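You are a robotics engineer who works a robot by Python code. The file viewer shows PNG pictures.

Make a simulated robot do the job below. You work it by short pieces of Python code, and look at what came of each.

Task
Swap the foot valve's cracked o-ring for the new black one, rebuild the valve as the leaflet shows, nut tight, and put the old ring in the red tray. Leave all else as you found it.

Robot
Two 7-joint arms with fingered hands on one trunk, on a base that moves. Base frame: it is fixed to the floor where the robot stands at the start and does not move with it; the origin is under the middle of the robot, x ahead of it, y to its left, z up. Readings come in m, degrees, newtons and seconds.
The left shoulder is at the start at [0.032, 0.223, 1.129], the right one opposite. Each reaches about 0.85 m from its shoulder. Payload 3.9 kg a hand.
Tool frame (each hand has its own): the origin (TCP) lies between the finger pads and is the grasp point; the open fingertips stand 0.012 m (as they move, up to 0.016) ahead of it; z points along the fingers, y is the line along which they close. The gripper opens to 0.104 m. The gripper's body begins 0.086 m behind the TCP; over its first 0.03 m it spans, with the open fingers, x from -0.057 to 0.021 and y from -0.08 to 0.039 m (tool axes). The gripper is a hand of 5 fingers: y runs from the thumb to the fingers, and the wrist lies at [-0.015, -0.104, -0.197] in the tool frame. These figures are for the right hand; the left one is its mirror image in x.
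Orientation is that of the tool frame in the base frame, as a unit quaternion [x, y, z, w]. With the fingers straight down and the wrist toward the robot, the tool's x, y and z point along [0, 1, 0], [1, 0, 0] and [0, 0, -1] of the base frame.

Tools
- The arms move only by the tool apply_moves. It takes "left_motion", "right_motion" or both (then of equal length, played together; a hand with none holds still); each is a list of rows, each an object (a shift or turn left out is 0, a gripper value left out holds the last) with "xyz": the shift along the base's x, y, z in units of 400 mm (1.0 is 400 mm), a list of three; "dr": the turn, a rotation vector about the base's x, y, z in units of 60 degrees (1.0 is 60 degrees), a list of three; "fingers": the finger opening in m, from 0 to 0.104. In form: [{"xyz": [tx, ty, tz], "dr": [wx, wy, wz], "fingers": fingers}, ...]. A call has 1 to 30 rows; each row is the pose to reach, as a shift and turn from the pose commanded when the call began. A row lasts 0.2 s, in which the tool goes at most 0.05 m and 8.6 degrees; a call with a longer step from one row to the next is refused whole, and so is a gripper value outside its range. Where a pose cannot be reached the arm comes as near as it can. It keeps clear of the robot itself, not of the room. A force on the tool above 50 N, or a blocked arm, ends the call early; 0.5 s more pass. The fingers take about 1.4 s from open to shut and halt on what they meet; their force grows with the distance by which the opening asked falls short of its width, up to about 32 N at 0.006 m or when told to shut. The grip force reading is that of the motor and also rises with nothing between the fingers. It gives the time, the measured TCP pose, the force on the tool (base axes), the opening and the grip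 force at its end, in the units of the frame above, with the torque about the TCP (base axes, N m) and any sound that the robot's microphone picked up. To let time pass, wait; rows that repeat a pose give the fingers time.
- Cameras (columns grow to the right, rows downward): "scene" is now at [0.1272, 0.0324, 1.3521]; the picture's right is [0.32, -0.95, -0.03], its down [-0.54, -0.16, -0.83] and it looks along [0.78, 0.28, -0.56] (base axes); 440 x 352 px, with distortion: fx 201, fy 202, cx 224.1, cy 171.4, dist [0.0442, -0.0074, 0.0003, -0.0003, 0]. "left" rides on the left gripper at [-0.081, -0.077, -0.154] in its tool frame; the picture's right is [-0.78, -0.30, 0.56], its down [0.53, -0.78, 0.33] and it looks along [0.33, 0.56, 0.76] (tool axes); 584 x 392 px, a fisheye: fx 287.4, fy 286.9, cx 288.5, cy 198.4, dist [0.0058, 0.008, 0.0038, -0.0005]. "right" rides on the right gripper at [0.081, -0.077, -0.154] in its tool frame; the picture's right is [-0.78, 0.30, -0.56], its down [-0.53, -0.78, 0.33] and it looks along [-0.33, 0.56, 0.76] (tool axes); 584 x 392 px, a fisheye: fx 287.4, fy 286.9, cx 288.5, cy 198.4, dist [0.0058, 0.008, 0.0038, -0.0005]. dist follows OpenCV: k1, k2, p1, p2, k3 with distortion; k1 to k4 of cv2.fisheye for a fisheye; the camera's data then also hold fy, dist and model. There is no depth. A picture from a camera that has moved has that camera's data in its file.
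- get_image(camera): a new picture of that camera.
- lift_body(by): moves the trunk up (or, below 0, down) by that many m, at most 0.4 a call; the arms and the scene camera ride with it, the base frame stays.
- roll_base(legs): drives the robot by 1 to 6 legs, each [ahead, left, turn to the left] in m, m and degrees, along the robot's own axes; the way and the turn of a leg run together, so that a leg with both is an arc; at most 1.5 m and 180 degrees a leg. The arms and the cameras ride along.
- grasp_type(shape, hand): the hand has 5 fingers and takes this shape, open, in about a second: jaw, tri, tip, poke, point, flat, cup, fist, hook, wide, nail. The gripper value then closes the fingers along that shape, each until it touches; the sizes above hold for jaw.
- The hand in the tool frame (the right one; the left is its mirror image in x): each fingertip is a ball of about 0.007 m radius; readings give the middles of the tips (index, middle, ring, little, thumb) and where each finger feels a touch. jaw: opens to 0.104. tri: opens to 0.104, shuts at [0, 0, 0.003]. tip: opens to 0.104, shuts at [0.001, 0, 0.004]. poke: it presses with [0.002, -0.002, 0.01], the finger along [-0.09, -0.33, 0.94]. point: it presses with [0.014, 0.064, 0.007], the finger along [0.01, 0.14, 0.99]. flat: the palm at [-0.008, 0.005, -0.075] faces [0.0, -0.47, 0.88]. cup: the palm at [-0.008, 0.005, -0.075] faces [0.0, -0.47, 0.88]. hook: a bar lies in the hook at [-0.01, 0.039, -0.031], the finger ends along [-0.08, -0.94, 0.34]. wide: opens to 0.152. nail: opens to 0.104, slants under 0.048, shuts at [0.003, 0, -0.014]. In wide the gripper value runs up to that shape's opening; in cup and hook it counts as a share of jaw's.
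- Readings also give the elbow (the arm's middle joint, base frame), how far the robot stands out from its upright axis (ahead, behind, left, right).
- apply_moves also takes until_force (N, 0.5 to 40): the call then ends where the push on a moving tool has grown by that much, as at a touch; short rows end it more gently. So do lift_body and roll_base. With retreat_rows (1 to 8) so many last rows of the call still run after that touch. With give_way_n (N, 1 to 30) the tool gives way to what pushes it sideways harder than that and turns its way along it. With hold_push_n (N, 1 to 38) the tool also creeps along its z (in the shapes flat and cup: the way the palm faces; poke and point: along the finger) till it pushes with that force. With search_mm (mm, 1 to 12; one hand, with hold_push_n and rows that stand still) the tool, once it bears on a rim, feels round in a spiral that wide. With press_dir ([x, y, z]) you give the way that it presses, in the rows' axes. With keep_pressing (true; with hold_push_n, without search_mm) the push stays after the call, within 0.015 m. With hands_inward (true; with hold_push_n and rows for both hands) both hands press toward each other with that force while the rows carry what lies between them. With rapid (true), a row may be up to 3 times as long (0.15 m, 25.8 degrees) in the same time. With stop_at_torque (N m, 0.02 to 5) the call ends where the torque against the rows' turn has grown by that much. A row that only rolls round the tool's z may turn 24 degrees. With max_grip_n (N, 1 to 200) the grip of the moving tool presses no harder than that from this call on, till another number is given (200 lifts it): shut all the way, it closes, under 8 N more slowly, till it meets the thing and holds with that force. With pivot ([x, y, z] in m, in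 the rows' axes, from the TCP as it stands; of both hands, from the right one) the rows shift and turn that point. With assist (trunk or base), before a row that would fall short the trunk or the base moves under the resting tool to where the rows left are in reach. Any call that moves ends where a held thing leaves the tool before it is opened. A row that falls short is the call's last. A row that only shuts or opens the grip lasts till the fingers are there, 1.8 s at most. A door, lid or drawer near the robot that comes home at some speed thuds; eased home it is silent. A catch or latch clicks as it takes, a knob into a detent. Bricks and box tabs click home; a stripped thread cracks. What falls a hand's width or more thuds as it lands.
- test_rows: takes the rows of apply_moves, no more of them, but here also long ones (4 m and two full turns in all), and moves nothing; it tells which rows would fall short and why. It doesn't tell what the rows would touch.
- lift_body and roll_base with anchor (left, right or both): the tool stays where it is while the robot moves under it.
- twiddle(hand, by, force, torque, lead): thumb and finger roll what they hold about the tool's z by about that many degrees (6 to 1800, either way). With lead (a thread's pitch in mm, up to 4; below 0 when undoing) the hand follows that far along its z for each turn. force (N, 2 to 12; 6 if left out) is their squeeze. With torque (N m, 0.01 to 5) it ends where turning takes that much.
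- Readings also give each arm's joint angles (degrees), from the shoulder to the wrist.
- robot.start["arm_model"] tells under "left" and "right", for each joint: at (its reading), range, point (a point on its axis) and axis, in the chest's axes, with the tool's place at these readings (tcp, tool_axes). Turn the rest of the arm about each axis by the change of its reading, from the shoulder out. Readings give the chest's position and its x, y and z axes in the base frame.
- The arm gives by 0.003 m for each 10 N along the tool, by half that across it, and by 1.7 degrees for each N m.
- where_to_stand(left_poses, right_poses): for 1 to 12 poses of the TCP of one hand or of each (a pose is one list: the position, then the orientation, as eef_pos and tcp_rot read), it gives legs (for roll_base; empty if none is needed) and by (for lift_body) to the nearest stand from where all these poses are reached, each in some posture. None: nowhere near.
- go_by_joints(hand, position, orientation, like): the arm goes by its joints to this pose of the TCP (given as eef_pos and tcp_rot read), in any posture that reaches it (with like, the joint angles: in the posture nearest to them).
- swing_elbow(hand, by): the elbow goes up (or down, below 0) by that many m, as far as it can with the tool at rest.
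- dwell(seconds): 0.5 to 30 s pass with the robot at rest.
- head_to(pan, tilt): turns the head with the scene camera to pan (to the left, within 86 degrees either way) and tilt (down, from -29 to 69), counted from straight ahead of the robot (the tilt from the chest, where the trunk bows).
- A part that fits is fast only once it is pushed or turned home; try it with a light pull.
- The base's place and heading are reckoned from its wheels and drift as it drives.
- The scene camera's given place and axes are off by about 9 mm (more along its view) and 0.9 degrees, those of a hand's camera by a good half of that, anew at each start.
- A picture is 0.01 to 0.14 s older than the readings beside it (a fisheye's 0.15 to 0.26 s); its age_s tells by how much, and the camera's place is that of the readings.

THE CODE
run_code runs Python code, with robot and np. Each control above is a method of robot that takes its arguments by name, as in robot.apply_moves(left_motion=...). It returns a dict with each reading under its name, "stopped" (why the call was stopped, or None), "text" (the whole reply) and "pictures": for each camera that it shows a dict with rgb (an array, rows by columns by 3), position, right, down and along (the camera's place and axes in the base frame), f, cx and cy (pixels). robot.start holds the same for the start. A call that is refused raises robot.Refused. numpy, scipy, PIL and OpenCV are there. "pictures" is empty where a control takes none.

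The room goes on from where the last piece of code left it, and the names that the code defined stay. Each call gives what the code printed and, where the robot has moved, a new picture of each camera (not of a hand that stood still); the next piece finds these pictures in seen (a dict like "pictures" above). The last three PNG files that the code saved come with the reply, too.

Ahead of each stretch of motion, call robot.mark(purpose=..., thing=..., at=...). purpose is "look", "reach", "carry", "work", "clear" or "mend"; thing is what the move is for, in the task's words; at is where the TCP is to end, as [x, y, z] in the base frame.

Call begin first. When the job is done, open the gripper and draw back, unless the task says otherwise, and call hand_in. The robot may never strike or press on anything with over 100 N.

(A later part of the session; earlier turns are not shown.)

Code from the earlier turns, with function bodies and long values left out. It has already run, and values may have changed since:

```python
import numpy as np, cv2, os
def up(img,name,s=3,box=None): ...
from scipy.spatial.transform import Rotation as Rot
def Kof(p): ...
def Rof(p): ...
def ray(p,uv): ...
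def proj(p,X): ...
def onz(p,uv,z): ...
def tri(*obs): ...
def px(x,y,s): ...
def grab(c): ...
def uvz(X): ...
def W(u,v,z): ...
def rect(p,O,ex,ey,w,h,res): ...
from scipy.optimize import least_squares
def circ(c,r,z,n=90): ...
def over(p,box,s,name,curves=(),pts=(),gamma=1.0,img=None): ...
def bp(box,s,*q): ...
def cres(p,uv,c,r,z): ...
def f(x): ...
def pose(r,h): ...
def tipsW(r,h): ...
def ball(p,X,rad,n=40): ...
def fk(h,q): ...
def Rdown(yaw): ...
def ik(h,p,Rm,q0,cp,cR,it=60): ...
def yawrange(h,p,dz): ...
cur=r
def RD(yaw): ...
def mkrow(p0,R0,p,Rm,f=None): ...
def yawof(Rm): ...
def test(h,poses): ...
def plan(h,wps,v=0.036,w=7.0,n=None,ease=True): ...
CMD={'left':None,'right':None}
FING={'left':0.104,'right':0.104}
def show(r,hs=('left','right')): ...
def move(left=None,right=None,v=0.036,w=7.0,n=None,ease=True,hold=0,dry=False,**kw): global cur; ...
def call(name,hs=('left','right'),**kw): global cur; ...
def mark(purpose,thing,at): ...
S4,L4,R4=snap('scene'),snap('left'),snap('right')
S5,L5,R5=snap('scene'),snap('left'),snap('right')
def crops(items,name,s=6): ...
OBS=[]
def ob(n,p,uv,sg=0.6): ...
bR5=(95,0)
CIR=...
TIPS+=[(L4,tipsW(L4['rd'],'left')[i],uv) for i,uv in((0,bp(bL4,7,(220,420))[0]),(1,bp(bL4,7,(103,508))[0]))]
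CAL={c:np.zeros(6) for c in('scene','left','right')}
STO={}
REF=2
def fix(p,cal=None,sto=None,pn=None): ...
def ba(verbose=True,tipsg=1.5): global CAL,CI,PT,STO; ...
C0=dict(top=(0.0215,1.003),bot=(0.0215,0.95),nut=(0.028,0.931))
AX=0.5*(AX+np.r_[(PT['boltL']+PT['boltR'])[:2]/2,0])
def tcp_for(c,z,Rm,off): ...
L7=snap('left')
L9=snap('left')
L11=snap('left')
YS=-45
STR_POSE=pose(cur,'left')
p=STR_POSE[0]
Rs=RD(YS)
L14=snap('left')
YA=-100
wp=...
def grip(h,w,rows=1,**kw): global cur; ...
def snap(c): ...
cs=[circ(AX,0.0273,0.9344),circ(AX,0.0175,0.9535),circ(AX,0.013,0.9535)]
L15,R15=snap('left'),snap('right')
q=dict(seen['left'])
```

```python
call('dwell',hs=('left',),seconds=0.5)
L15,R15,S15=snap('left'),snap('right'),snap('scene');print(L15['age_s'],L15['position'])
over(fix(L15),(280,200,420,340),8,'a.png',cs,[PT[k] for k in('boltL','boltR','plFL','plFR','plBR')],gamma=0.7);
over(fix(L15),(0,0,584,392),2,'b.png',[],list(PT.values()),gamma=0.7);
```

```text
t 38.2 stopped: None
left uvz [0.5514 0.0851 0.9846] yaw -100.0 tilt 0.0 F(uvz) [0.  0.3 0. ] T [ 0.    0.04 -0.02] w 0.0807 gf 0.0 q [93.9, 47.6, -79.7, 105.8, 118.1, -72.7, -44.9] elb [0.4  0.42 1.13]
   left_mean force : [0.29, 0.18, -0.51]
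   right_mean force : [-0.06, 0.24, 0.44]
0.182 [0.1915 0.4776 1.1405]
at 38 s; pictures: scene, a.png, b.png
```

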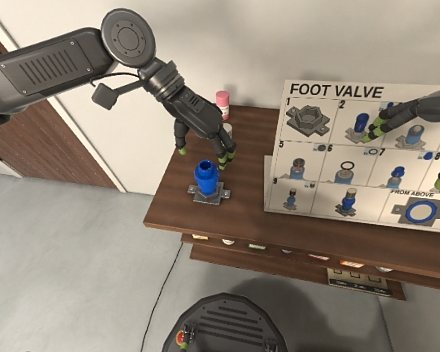

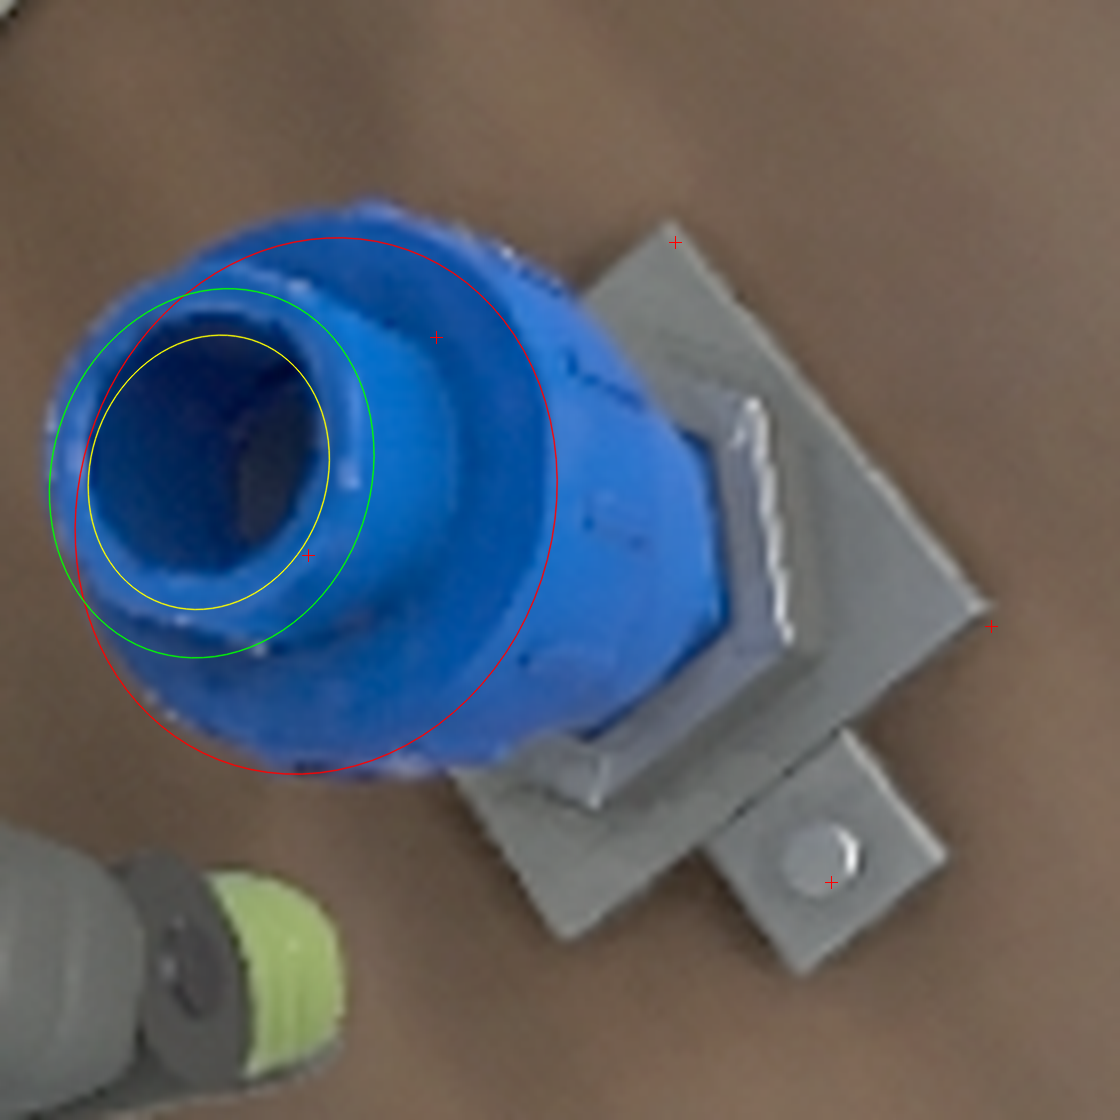

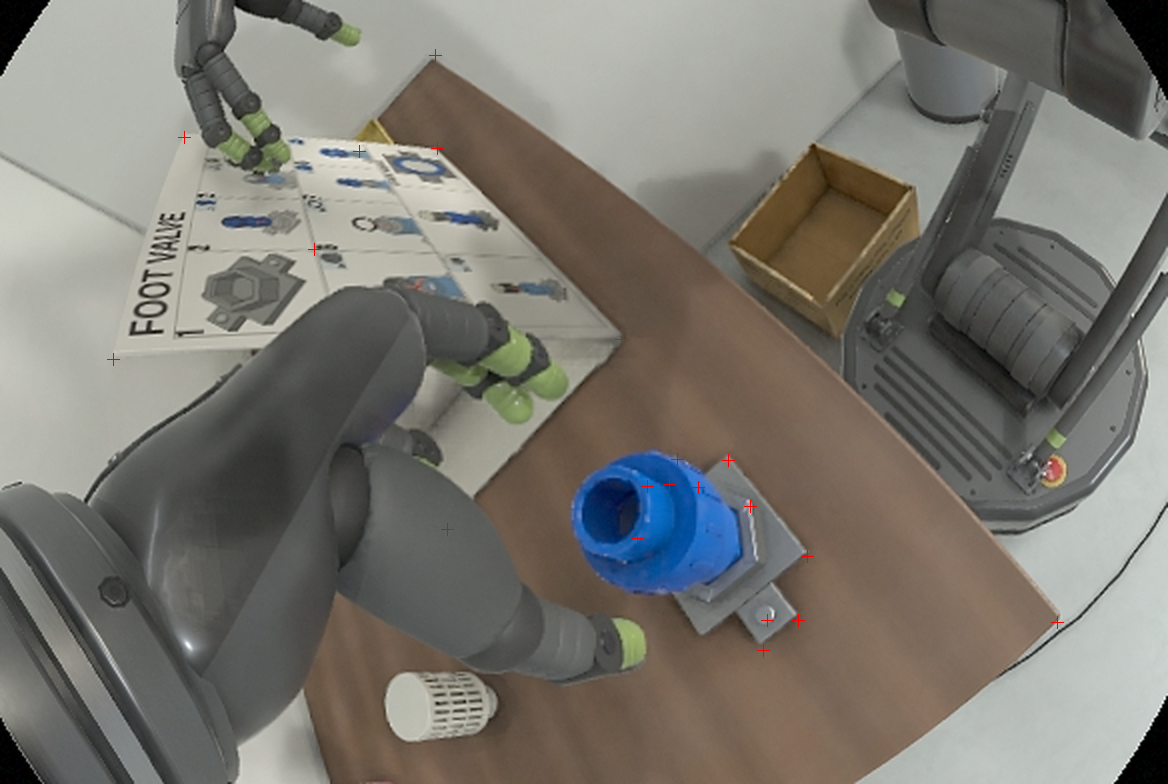

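```python
b7=(230,160)
for n,q in dict(boltR=(619,309),boltL=(415,596),plFR=(701,425),plFL=(542,641),earRF=(680,306),earRB=(612,260),earLF=(430,648),earLB=(371,595),plBR=(502,286),hexF=(588,524),hexFR=(608,398)).items():ob(n,L7,bp(b7,4,q)[0])
for n,q in dict(boltR=(1416,348),plFR=(1455,489),plFL=(1239,636),earRF=(1478,364),earRB=(1430,294),earLF=(1137,603),plBR=(1315,281),hexFR=(1368,441),hexF=(1313,551)).items():ob(n,L9,bp(b7,4,(q[0]-760,q[1]))[0])
for n,q in dict(boltR=(1455,516),plFR=(1377,628),earRF=(1479,568),earRB=(1503,482),plBR=(1450,381),hexFR=(1352,549)).items():ob(n,L11,bp(b7,4,(q[0]-760,q[1]))[0])
for n,q in dict(boltL=(819,860),plFR=(668,224),plFL=(988,604),earLF=(945,855),earLB=(800,974),hexF=(752,402)).items():ob(n,L15,bp((280,200),8,q)[0])
for n,q in dict(bFR=(435,58),leafBR=(440,149),leafTL=(115,353),bFL=(1060,615),leafBL=(622,338)).items():ob(n,L15,px(*q,2),0.9)
for n,q in dict(boltR=(384,830),plFR=(177,812),plFL=(112,527),earRF=(328,892),earRB=(460,875),hexF=(178,590),hexFR=(286,688),plBR=(550,762)).items():ob(n,R15,bp(bR5,9,q)[0])
for n,q in dict(leafBL=(333,390),leafTL=(814,30),bFL=(153,64),g12=(697,389)).items():ob(n,R15,px(*q,2.5),0.9)
for p,l in((L7,dict(foot=(333,121),leafBL=(461,171))),(L9,dict(foot=(380,108),leafBL=(494,208))),(L11,dict(foot=(515,163),leafBL=(488,346),bBL=(345,34)))):
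    for n,q in l.items():ob(n,p,q,1.0)
LAG=[L4,R4,L5,R5]
import inspect
def ba(verbose=True,tipsg=1.5):
    global CAL,STO,PT,CI,PN
    names=sorted({o[0] for o in OBS});cn=sorted({c[0] for c in CIR})
    pics=[]
    for p in [o[1] for o in OBS]+[c[1] for c in CIR]:
        if not any(p is q for q in pics):pics.append(p)
    pid=lambda p:[i for i,q in enumerate(pics) if q is p][0]
    sts=sorted({p['stand'] for p in pics}-{REF})
    X0=[PT[n] if n in PT else tri(*[(fix(o[1]),o[2]) for o in OBS if o[0]==n])[0] for n in names]
    x0=np.r_[np.concatenate([CAL[c] for c in CAL]),np.concatenate([STO.get(s_,np.zeros(3)) for s_ in sts]),np.zeros(6*len(pics)),np.ravel(X0),CI['axis'],np.ravel([C0[n] for n in cn])]
    byp=[[o for o in OBS if o[1] is p] for p in pics];idx=[[names.index(o[0]) for o in b] for b in byp]
    psg=np.array([np.r_[[.002]*3,[.008]*3] if any(p is q for q in LAG) else np.r_[[.0005]*3,[.002]*3] for p in pics])
    def un(x):
        i=18;cal={c:x[6*k:6*k+6] for k,c in enumerate(CAL)};sto={s_:x[i+3*k:i+3*k+3] for k,s_ in enumerate(sts)};i+=3*len(sts)
        pn=x[i:i+6*len(pics)].reshape(-1,6);i+=6*len(pics);P=x[i:i+3*len(names)].reshape(-1,3);i+=3*len(names)
        return cal,sto,pn,P,x[i:i+2],x[i+2:].reshape(-1,2)
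    def f(x):
        cal,sto,pn,P,ax,cc=un(x);res=[];F=[fix(p,cal,sto,pn[k]) for k,p in enumerate(pics)]
        for k,b in enumerate(byp):
            if b:res.append(((proj(F[k],P[idx[k]])-np.array([o[2] for o in b]))/np.array([o[3] for o in b])[:,None]).ravel())
        for n,p,uv in CIR:
            rr,z=cc[cn.index(n)];res.append(cres(F[pid(p)],uv,ax,rr,z)/0.0007)
        for p,X,uv in TIPS:res.append((proj(fix(p,cal,{}),X)-uv)/tipsg)
        for c in cal:res.append(cal[c]/(np.r_[[.006]*3,[.01]*3] if c=='scene' else np.r_[[.003]*3,[.006]*3]))
        for s_ in sto:res.append(sto[s_]/[.01,.01,.02])
        res.append((pn/psg).ravel())
        return np.concatenate(res)
    s=least_squares(f,x0,loss='soft_l1',f_scale=2,x_scale=0.003,max_nfev=20)
    cal,sto,pn,P,ax,cc=un(s.x);CAL=cal;STO=sto;PT=dict(zip(names,P));CI=dict(zip(cn,cc));CI['axis']=ax;PN=(pics,pn)
    if verbose:
        print('rms',s.fun.std(),'max',np.abs(s.fun).max())
        for c in CAL:print(c,(CAL[c][:3]*1e3).round(1),np.degrees(CAL[c][3:]).round(2))
        print(STO);print({n:uvz(X).round(4).tolist() for n,X in PT.items()});print(CI,uvz([*ax,0]))
        for p,X,uv in TIPS:print((proj(fix(p,None,{}),X)-uv).round(1),end='')
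        print();print('pose corrections/sigma',np.abs(pn/psg).max(1).round(1))
        print('holder centre',uvz((PT['boltL']+PT['boltR'])/2),uvz((PT['plFL']+PT['plBR'])/2))
TIPS=TIPS[:8]
ba()
def fitc(obs,r0,z0,c0,fixr=False,fixz=False):
    def f(x):return np.concatenate([cres(p,uv,x[:2],r0 if fixr else x[2],z0 if fixz else x[3]) for p,uv in obs]+[1e-4*(x[2:]-[r0,z0])])
    s=least_squares(f,[c0[0],c0[1],r0,z0],x_scale=1e-3);x=s.x
    print('circle uv',uvz([x[0],x[1],0])[:2],'r %.4f z %.4f rms %.4f'%(x[2],x[3],s.fun.std()));return x
x=fitc([(fix(L15),bp((280,200),8,(330,210),(460,255),(535,380),(540,520),(480,650),(380,735),(270,757),(160,705)))],0.0273,0.934,AX,True,True)
x=fitc([(fix(L15),bp((280,200),8,(90,460),(130,355),(220,312),(295,350),(322,440),(285,530),(190,575),(115,540)))],0.0125,0.9535,AX,False,True)
```

```text
rms 0.5372505606256052 max 2.8710804549815645
scene [ 5.1  0.8 16.9] [-0.11  0.16  0.07]
left [5.7 2.3 2.3] [ 0.21 -0.13  0.45]
right [ 0.1 -0.8 -1.4] [-0.07 -0.29  0.08]
{0: array([-0.0009,  0.0023,  0.0122]), 1: array([-0.0018, -0.0014, -0.0023])}
{'bBL': [0.954, 0.2381, 0.838], 'bFL': [0.4372, 0.2232, 0.8378], 'bFR': [0.4604, -0.7865, 0.8352], 'boltL': [0.5484, 0.1301, 0.8482], 'boltR': [0.551, 0.0357, 0.8485], 'earLB': [0.5598, 0.1402, 0.8449], 'earLF': [0.5361, 0.1388, 0.8457], 'earRB': [0.5627, 0.026, 0.8456], 'earRF': [0.5392, 0.0257, 0.8454], 'foot': [0.712, -0.056, 0.8415], 'g12': [0.6181, -0.1733, 1.0033], 'hexF': [0.519, 0.0819, 0.8641], 'hexFR': [0.5346, 0.056, 0.8649], 'leafBL': [0.5207, -0.069, 0.843], 'leafBR': [0.5481, -0.4918, 0.8422], 'leafTL': [0.6721, -0.0603, 1.1027], 'leafTR': [0.7015, -0.4824, 1.101], 'plBR': [0.5848, 0.0488, 0.847], 'plFL': [0.5135, 0.1163, 0.8453], 'plFR': [0.5159, 0.0471, 0.8456], 'ring': [0.6476, -0.7011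, 0.8503]}
{'bot': array([0.0215, 0.9561]), 'nut': array([0.027 , 0.9371]), 'top': array([0.0208, 1.0058]), 'axis': array([0.3046, 0.4655])} [0.5502 0.0822 0.    ]
[ 0.5 -0.7][ 0.2 -0.7][1.  0.1][-2.6 -0.5][-0.3  0.9][-1. -0.][-1.   0.9][ 0.5 -0.3]
pose corrections/sigma [0.4 0.6 0.6 0.2 1.6 0.4 0.6 0.4 0.1 0.2 0.2 0.2 0.8 0.4 0.5 0.7 0.7]
holder centre [0.5497 0.0829 0.8483] [0.5491 0.0826 0.8461]
circle uv [0.5503 0.0819] r 0.0273 z 0.9340 rms 0.0004
circle uv [0.5497 0.082 ] r 0.0126 z 0.9535 rms 0.0001
at 38 s; pictures: none, as the robot has not moved
```

```python
AX=W(0.5500,0.0822,0)
CMD['left']=None
ZN=0.925
mark('reach','nut of the foot valve',AX+[0,0,ZN])
move([(AX+[0,0,ZN],RD(YA),0.076)],v=0.022)
grip('left',0.04,rows=2,max_grip_n=28)
mark('work','nut of the foot valve',AX+[0,0,ZN])
L16,R16=snap('left'),snap('right')
move([(AX+[0,0,ZN],RD(YA+24))],n=5,ease=False,hold=2,stop_at_torque=1.5)
L17,R17=snap('left'),snap('right')
crops([(L16,(210,160,420,350)),(L17,(210,160,420,350))],'a.png',4)
crops([(R16,(95,0,190,110)),(R17,(95,0,190,110))],'b.png',7)
```

```text
t 39.4 stopped: None
left uvz [0.5499 0.0797 0.9259] yaw -100.0 tilt 0.0 F(uvz) [1.7 0.7 0.7] T [-0.01 -0.01  0.02] w 0.0756 gf 0.1 q [87.4, 47.6, -82.9, 106.7, 112.7, -66.8, -47.6] elb [0.4  0.42 1.11]
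   left joints allow a turn about the tool's z of : [150.0, -180.0]
t 40.9 stopped: None
left uvz [0.5499 0.08   0.9261] yaw -100.0 tilt 0.1 F(uvz) [-0.2  1.4 -0.4] T [ 0.07 -0.03  0.02] w 0.044 gf 26.3 q [87.5, 47.6, -82.9, 106.7, 112.6, -66.8, -47.6] elb [0.4  0.42 1.11]
   left_mean force : [-0.44, 0.43, 0.32]
   left_touch : [[-0.008, 0.0273, 0.0037], [0.0082, 0.0271, 0.0024], None, None, [0.0001, -0.0275, 0.0033]]
   right_mean force : [0.02, -0.21, 0.07]
   left joints allow a turn about the tool's z of : [150.0, -180.0]
t 42.7 stopped: None
left uvz [0.5513 0.0816 0.9259] yaw -76.5 tilt 0.2 F(uvz) [-0.6 -0.4  0.1] T [-0.03  0.01 -0.16] w 0.0442 gf 24.1 q [90.8, 53.1, -87.1, 116.6, 98.6, -55.4, -17.7] elb [0.38 0.44 1.12]
   left_mean force : [-0.18, -1.08, -0.02]
   left_touch : [[-0.0076, 0.0266, 0.0043], [0.0076, 0.0279, 0.0043], None, None, [0.0005, -0.0272, 0.0033]]
   right_mean force : [-0.03, -0.13, 0.29]
   left joints allow a turn about the tool's z of : [170.0, -160.0]
at 43 s; pictures: scene, left, a.png, b.png
```

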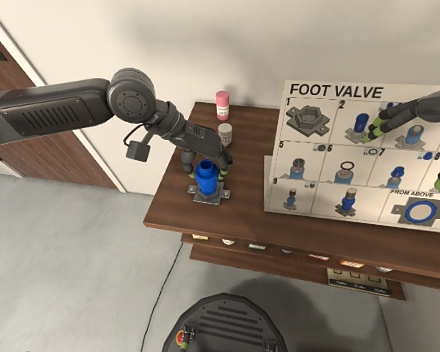

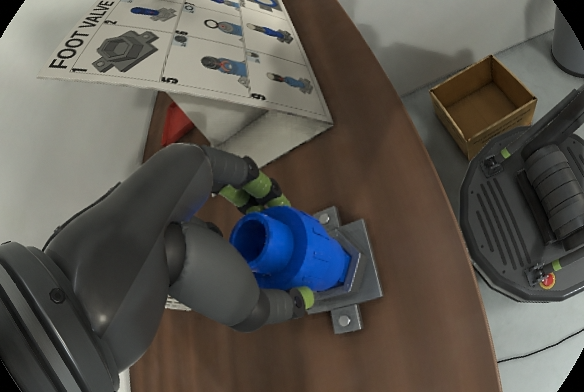

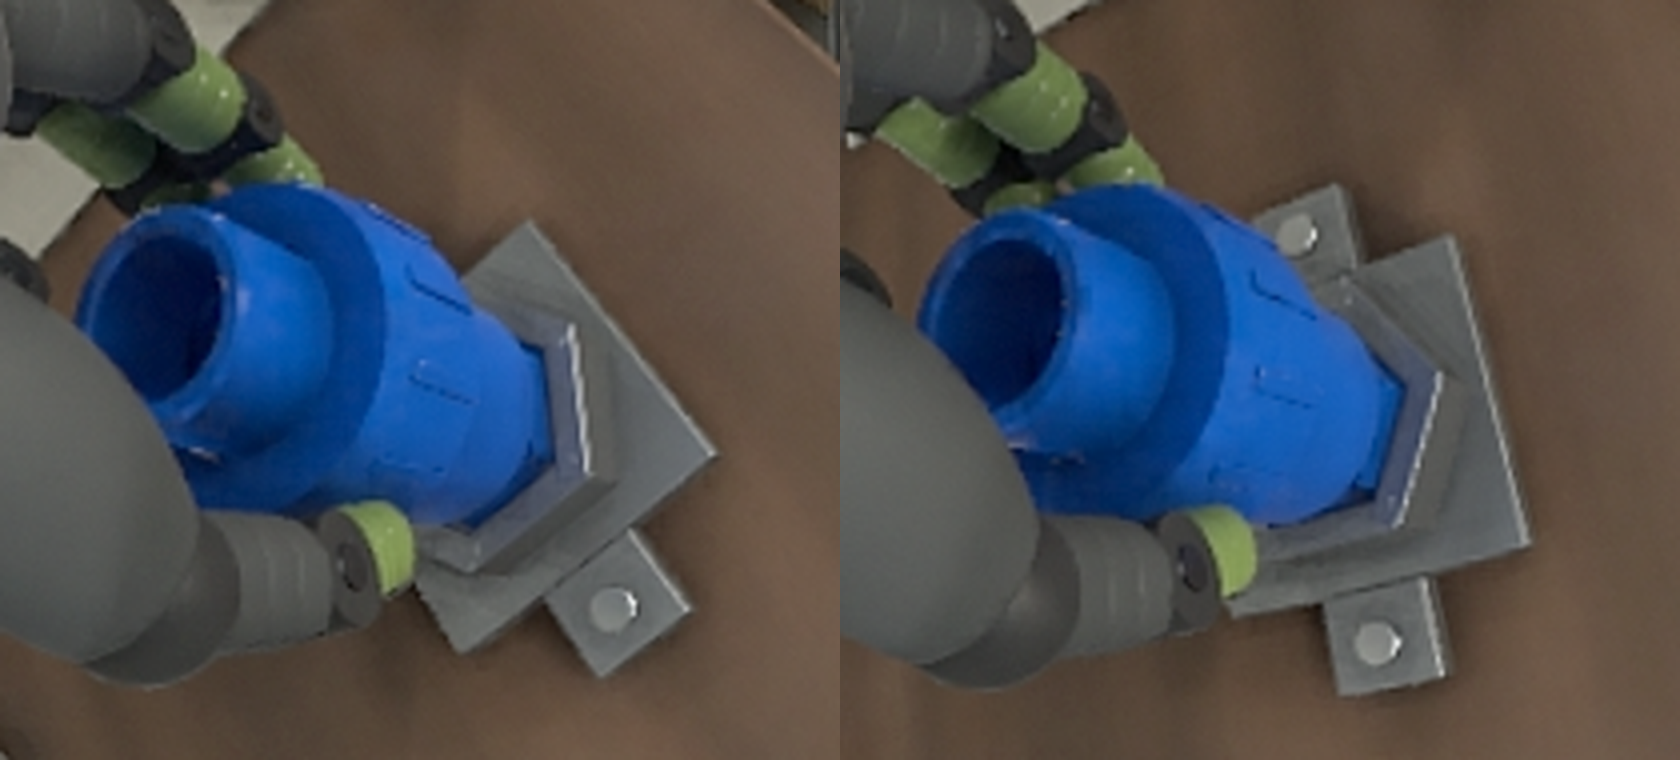

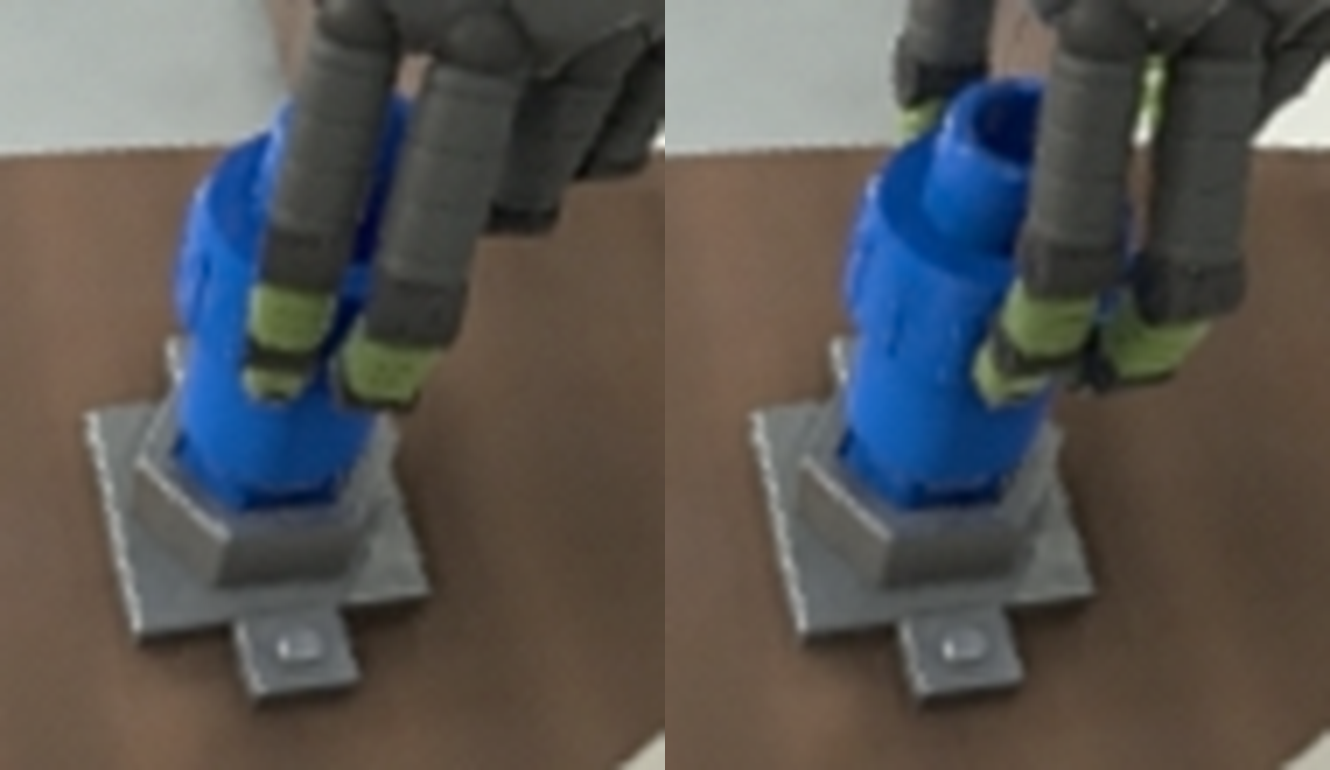

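```python
def roll(h,deg,step=15,hold=0,f=None,**kw):
    """pure roll about the tool's z; deg>0 = anticlockwise seen from above"""
    global cur
    p0,R0=CMD[h] if CMD[h] is not None else pose(cur,h)
    n=int(np.ceil(abs(deg)/step));s=np.arange(1,n+1)/n
    if n>3:s=0.7*s+0.3*(3*s**2-2*s**3)
    axz=-R0[:,2]
    rows=[dict(dr=(axz*deg*k/60).tolist()) for k in s]
    if f is not None:
        for r_ in rows:r_['fingers']=f
        FING[h]=f
    cur=robot.apply_moves(**{h+'_motion':rows+[rows[-1]]*hold},**kw)
    CMD[h]=None if (cur['stopped'] or 'hold_push_n' in kw or 'give_way_n' in kw) else (p0,Rot.from_rotvec(axz*np.radians(deg)).as_matrix()@R0)
    show(cur,(h,));return cur
roll('left',45-(YA+24),step=14,hold=2,stop_at_torque=1.5)
TURN=145
L18,R18=snap('left'),snap('right')
crops([(L16,(210,160,420,350)),(L18,(210,160,420,350))],'a.png',4)
crops([(R15,(95,0,190,110)),(R18,(95,0,190,110))],'b.png',7)
```

```text
t 45.1 stopped: None
left uvz [0.5503 0.0802 0.9265] yaw 44.9 tilt 0.4 F(uvz) [-0.9  1.9  2.7] T [ 0.11 -0.06  0.01] w 0.0441 gf 21.3 q [103.4, 24.8, -100.3, 122.8, 69.3, -108.9, 138.3] elb [0.47 0.31 1.18]
   left_mean force : [-2.36, 0.64, 1.18]
   left_touch : [[-0.0086, 0.0268, 0.0038], [0.0081, 0.0271, 0.0036], None, None, [0.0005, -0.028, 0.0028]]
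   right_mean force : [-0.19, 0.06, -0.2]
   left joints allow a turn about the tool's z of : [290.0, -40.0]
at 45 s; pictures: scene, left, a.png, b.png
```

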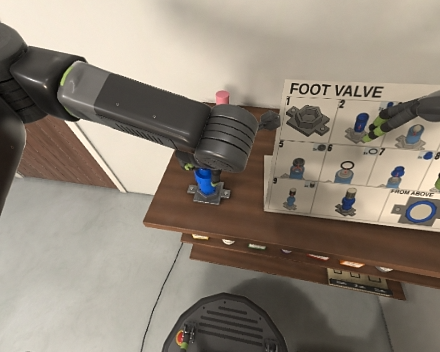

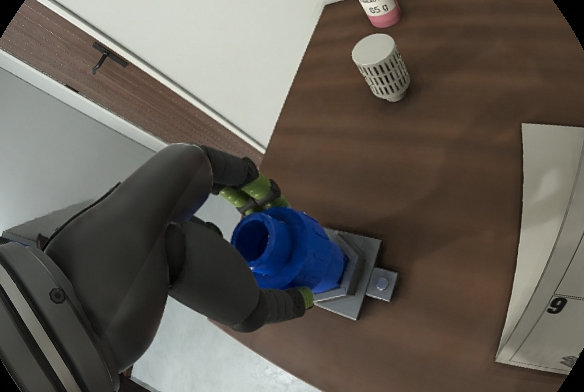

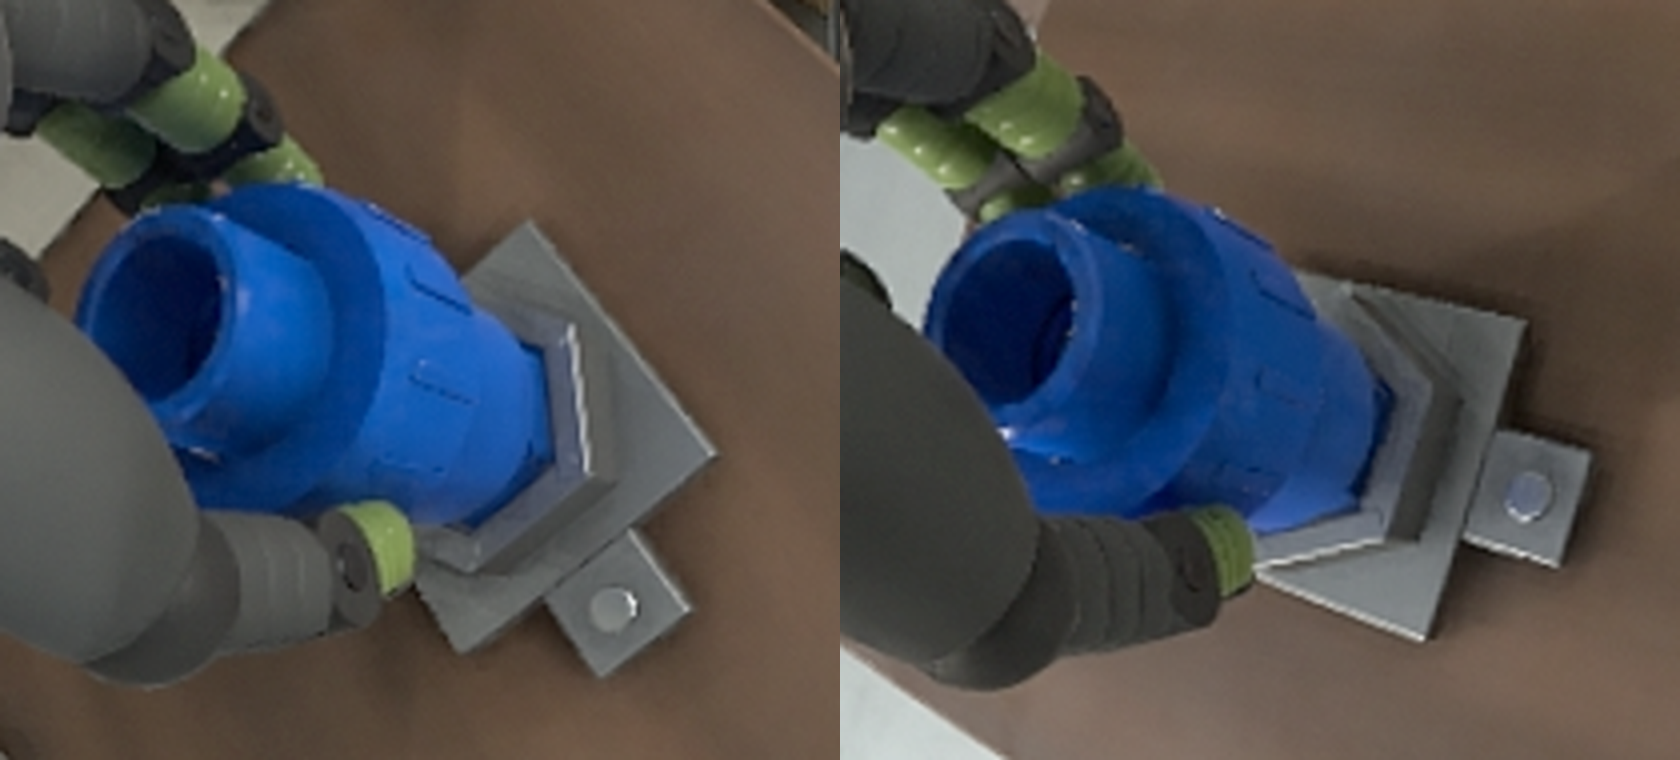

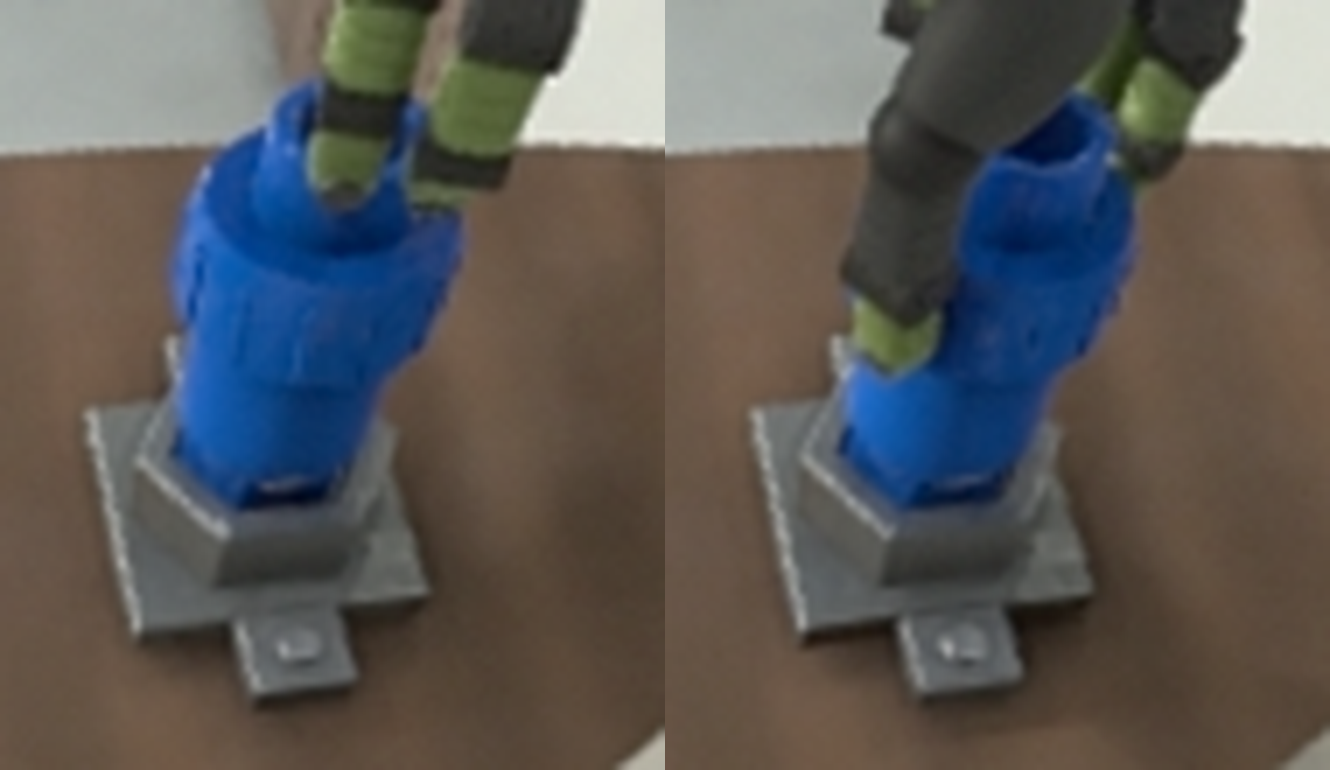

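```python
def stroke(deg,gf=14,dz=0.0,**kw):
    grip('left',0.072)
    roll('left',-deg,step=19)
    grip('left',0.04,max_grip_n=gf)
    return roll('left',deg,step=15,hold=2,**kw)
stroke(145,stop_at_torque=1.0);TURN+=145
L19,R19=snap('left'),snap('right')
crops([(L18,(210,160,420,350)),(L19,(210,160,420,350))],'a.png',4)
crops([(R18,(95,0,190,110)),(R19,(95,0,190,110))],'b.png',7)
```

```text
t 46.6 stopped: None
left uvz [0.5503 0.0788 0.9274] yaw 44.8 tilt 0.4 F(uvz) [-0.4 -0.2 -0.9] T [-0.04 -0.03  0.02] w 0.0733 gf 0.0 q [103.4, 24.8, -100.2, 122.7, 69.6, -108.8, 138.1] elb [0.47 0.31 1.18]
   left_mean force : [-0.81, 0.52, 0.64]
   right_mean force : [0.09, 0.05, -0.22]
   left joints allow a turn about the tool's z of : [290.0, -40.0]
t 48.9 stopped: None
left uvz [0.55   0.0806 0.926 ] yaw -100.5 tilt 0.2 F(uvz) [ 0.1  0.3 -0.1] T [ 0.    0.   -0.02] w 0.0727 gf 0.0 q [100.3, 47.6, -98.5, 106.5, 121.4, -59.6, -52.6] elb [0.4  0.42 1.15]
   left joints allow a turn about the tool's z of : [150.0, -220.0]
t 50.2 stopped: None
left uvz [0.5504 0.0805 0.9258] yaw -100.4 tilt 0.1 F(uvz) [ 0.7 -0.5 -0.5] T [-0.04  0.04 -0.01] w 0.0489 gf 13.7 q [100.3, 47.6, -98.6, 106.6, 121.3, -59.5, -52.5] elb [0.4  0.42 1.15]
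   left_mean force : [-0.29, -0.25, -0.03]
   left_touch : [[-0.0067, 0.0263, 0.0045], [0.0079, 0.0264, 0.0037], None, None, [-0.0005, -0.0288, 0.003]]
   right_mean force : [-0.04, -0.08, 0.08]
   left joints allow a turn about the tool's z of : [150.0, -220.0]
t 53.0 stopped: None
left uvz [0.5517 0.0814 0.9281] yaw 44.8 tilt 0.2 F(uvz) [-1.9  3.   3.6] T [ 0.03  0.01 -0.02] w 0.0482 gf 13.7 q [110.4, 23.7, -107.2, 122.9, 73.1, -101.8, 140.4] elb [0.47 0.31 1.21]
   left_mean force : [-3.86, 0.57, 2.96]
   left_touch : [[-0.0068, 0.0262, 0.0034], [0.0074, 0.0256, 0.0039], None, None, [-0.0003, -0.0293, 0.0036]]
   right_mean force : [-0.05, 0.25, 0.14]
   left joints allow a turn about the tool's z of : [290.0, -40.0]
at 53 s; pictures: scene, left, a.png, b.png
```

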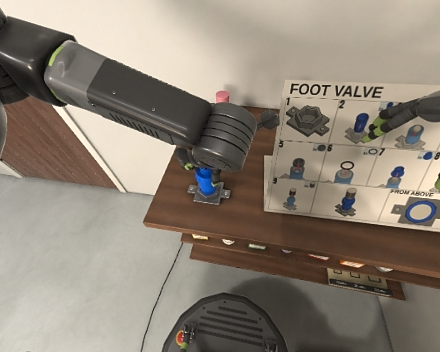

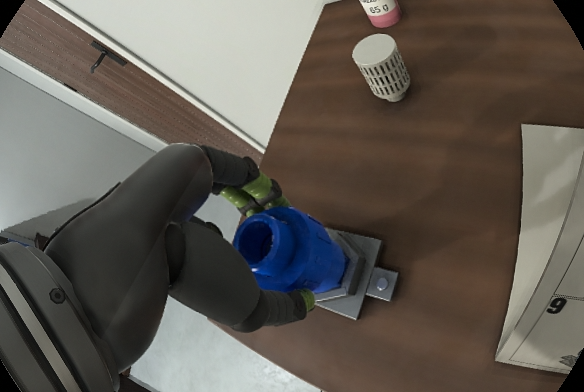

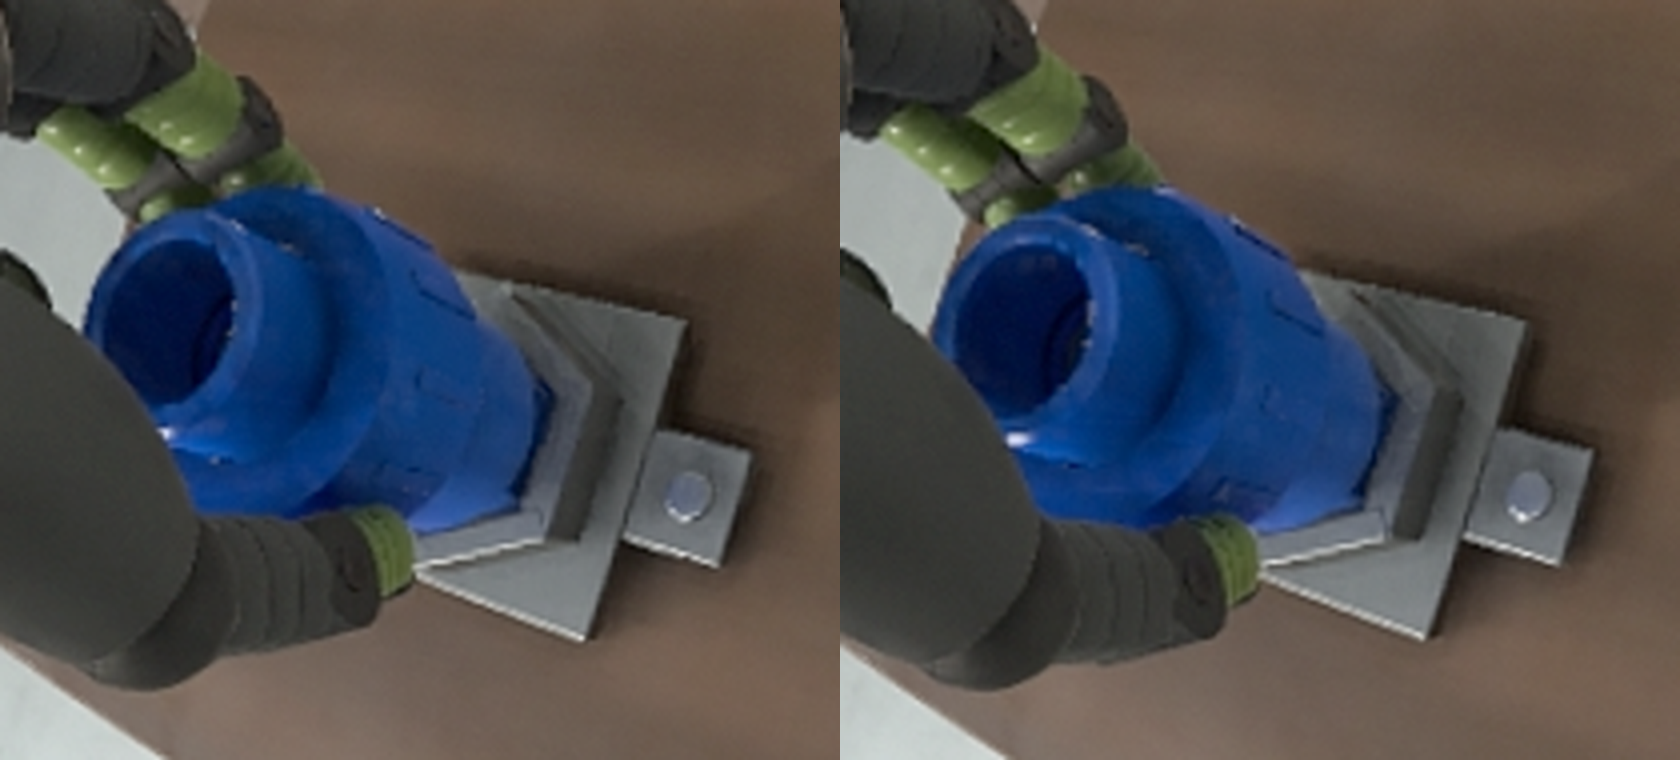

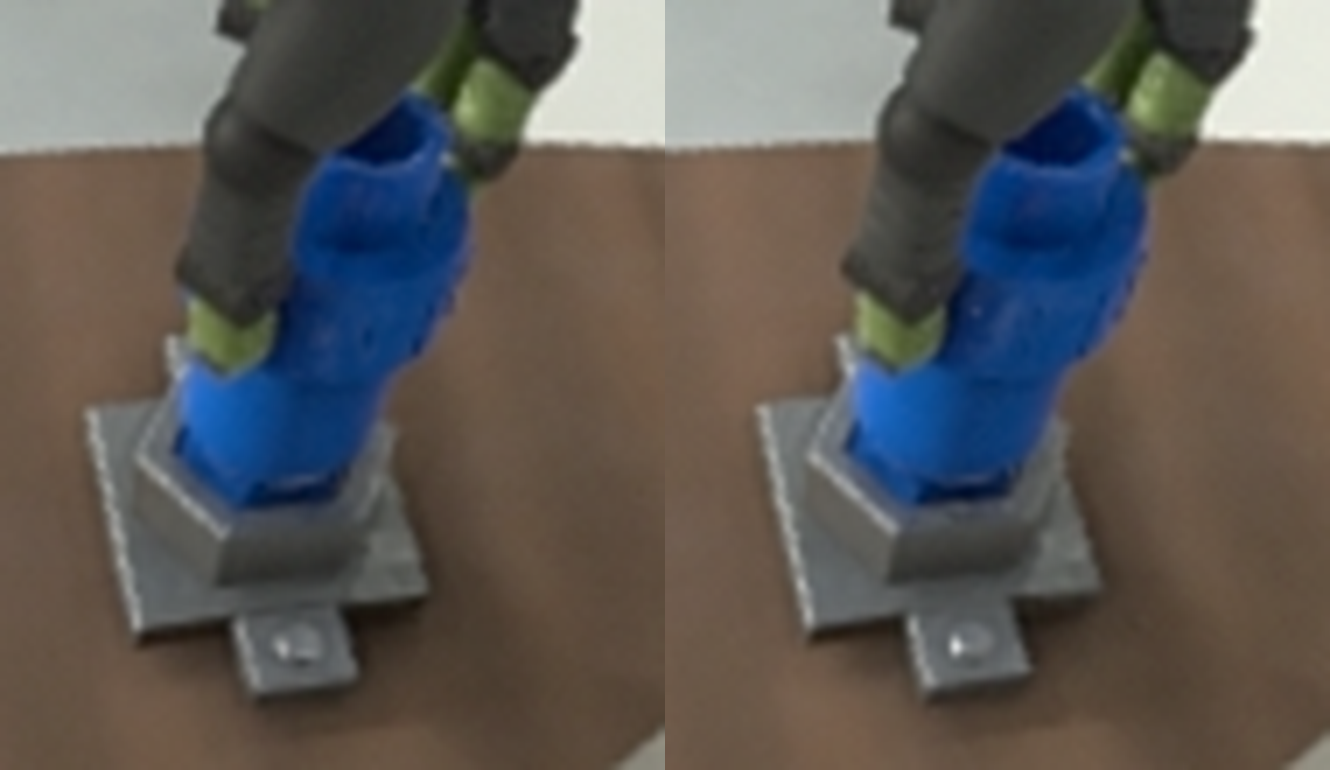

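```python
def rollrows(R0,a0,a1,step,xyz,f=None):
    n=int(np.ceil(abs(a1-a0)/step));s=np.arange(1,n+1)/n
    if n>3:s=0.7*s+0.3*(3*s**2-2*s**3)
    return [dict(xyz=list(xyz),dr=(-R0[:,2]*(a0+(a1-a0)*k)/60).tolist()) for k in s]
def stroke1(deg,shift,gf=14,rise=0.0,**kw):
    global cur
    p0,R0=CMD['left'] if CMD['left'] is not None else pose(cur,'left')
    x=(np.array(shift)/0.4).tolist()
    rows=[dict(fingers=0.072),dict(xyz=x)]+rollrows(R0,0,-deg,19,x)
    rows+=[dict(rows[-1],fingers=0.04)]+rollrows(R0,-deg,0,15,x)
    x2=((np.array(shift)+[0,0,rise])/0.4).tolist()
    rows+=[dict(xyz=x2)]*3
    cur=robot.apply_moves(left_motion=rows,max_grip_n=gf,**kw);FING['left']=0.04
    CMD['left']=None if cur['stopped'] else (p0+shift+[0,0,rise],R0)
    show(cur,('left',))
stroke1(145,W(-0.0008,0.0008,0.001));TURN+=145
L20,R20=snap('left'),snap('right')
crops([(L19,(210,160,420,350)),(L20,(210,160,420,350))],'a.png',4)
crops([(R19,(95,0,190,110)),(R20,(95,0,190,110))],'b.png',7)
```

```text
t 63.3 stopped: None
left uvz [0.551  0.0823 0.9266] yaw 44.7 tilt 0.2 F(uvz) [ 1.5  0.9 -1.5] T [ 0.07 -0.    0.  ] w 0.0484 gf 13.9 q [108.0, 23.8, -106.8, 122.6, 71.7, -102.7, 140.0] elb [0.47 0.31 1.21]
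   left_mean force : [1.16, 1.31, 4.79]
   left_touch : [[-0.0076, 0.0253, 0.0036], [0.0088, 0.0267, 0.0035], None, None, [-0.0003, -0.0287, 0.0036]]
   right_mean force : [-0.06, 0.18, 0.06]
   left joints allow a turn about the tool's z of : [290.0, -40.0]
at 63 s; pictures: scene, a.png, b.png
```

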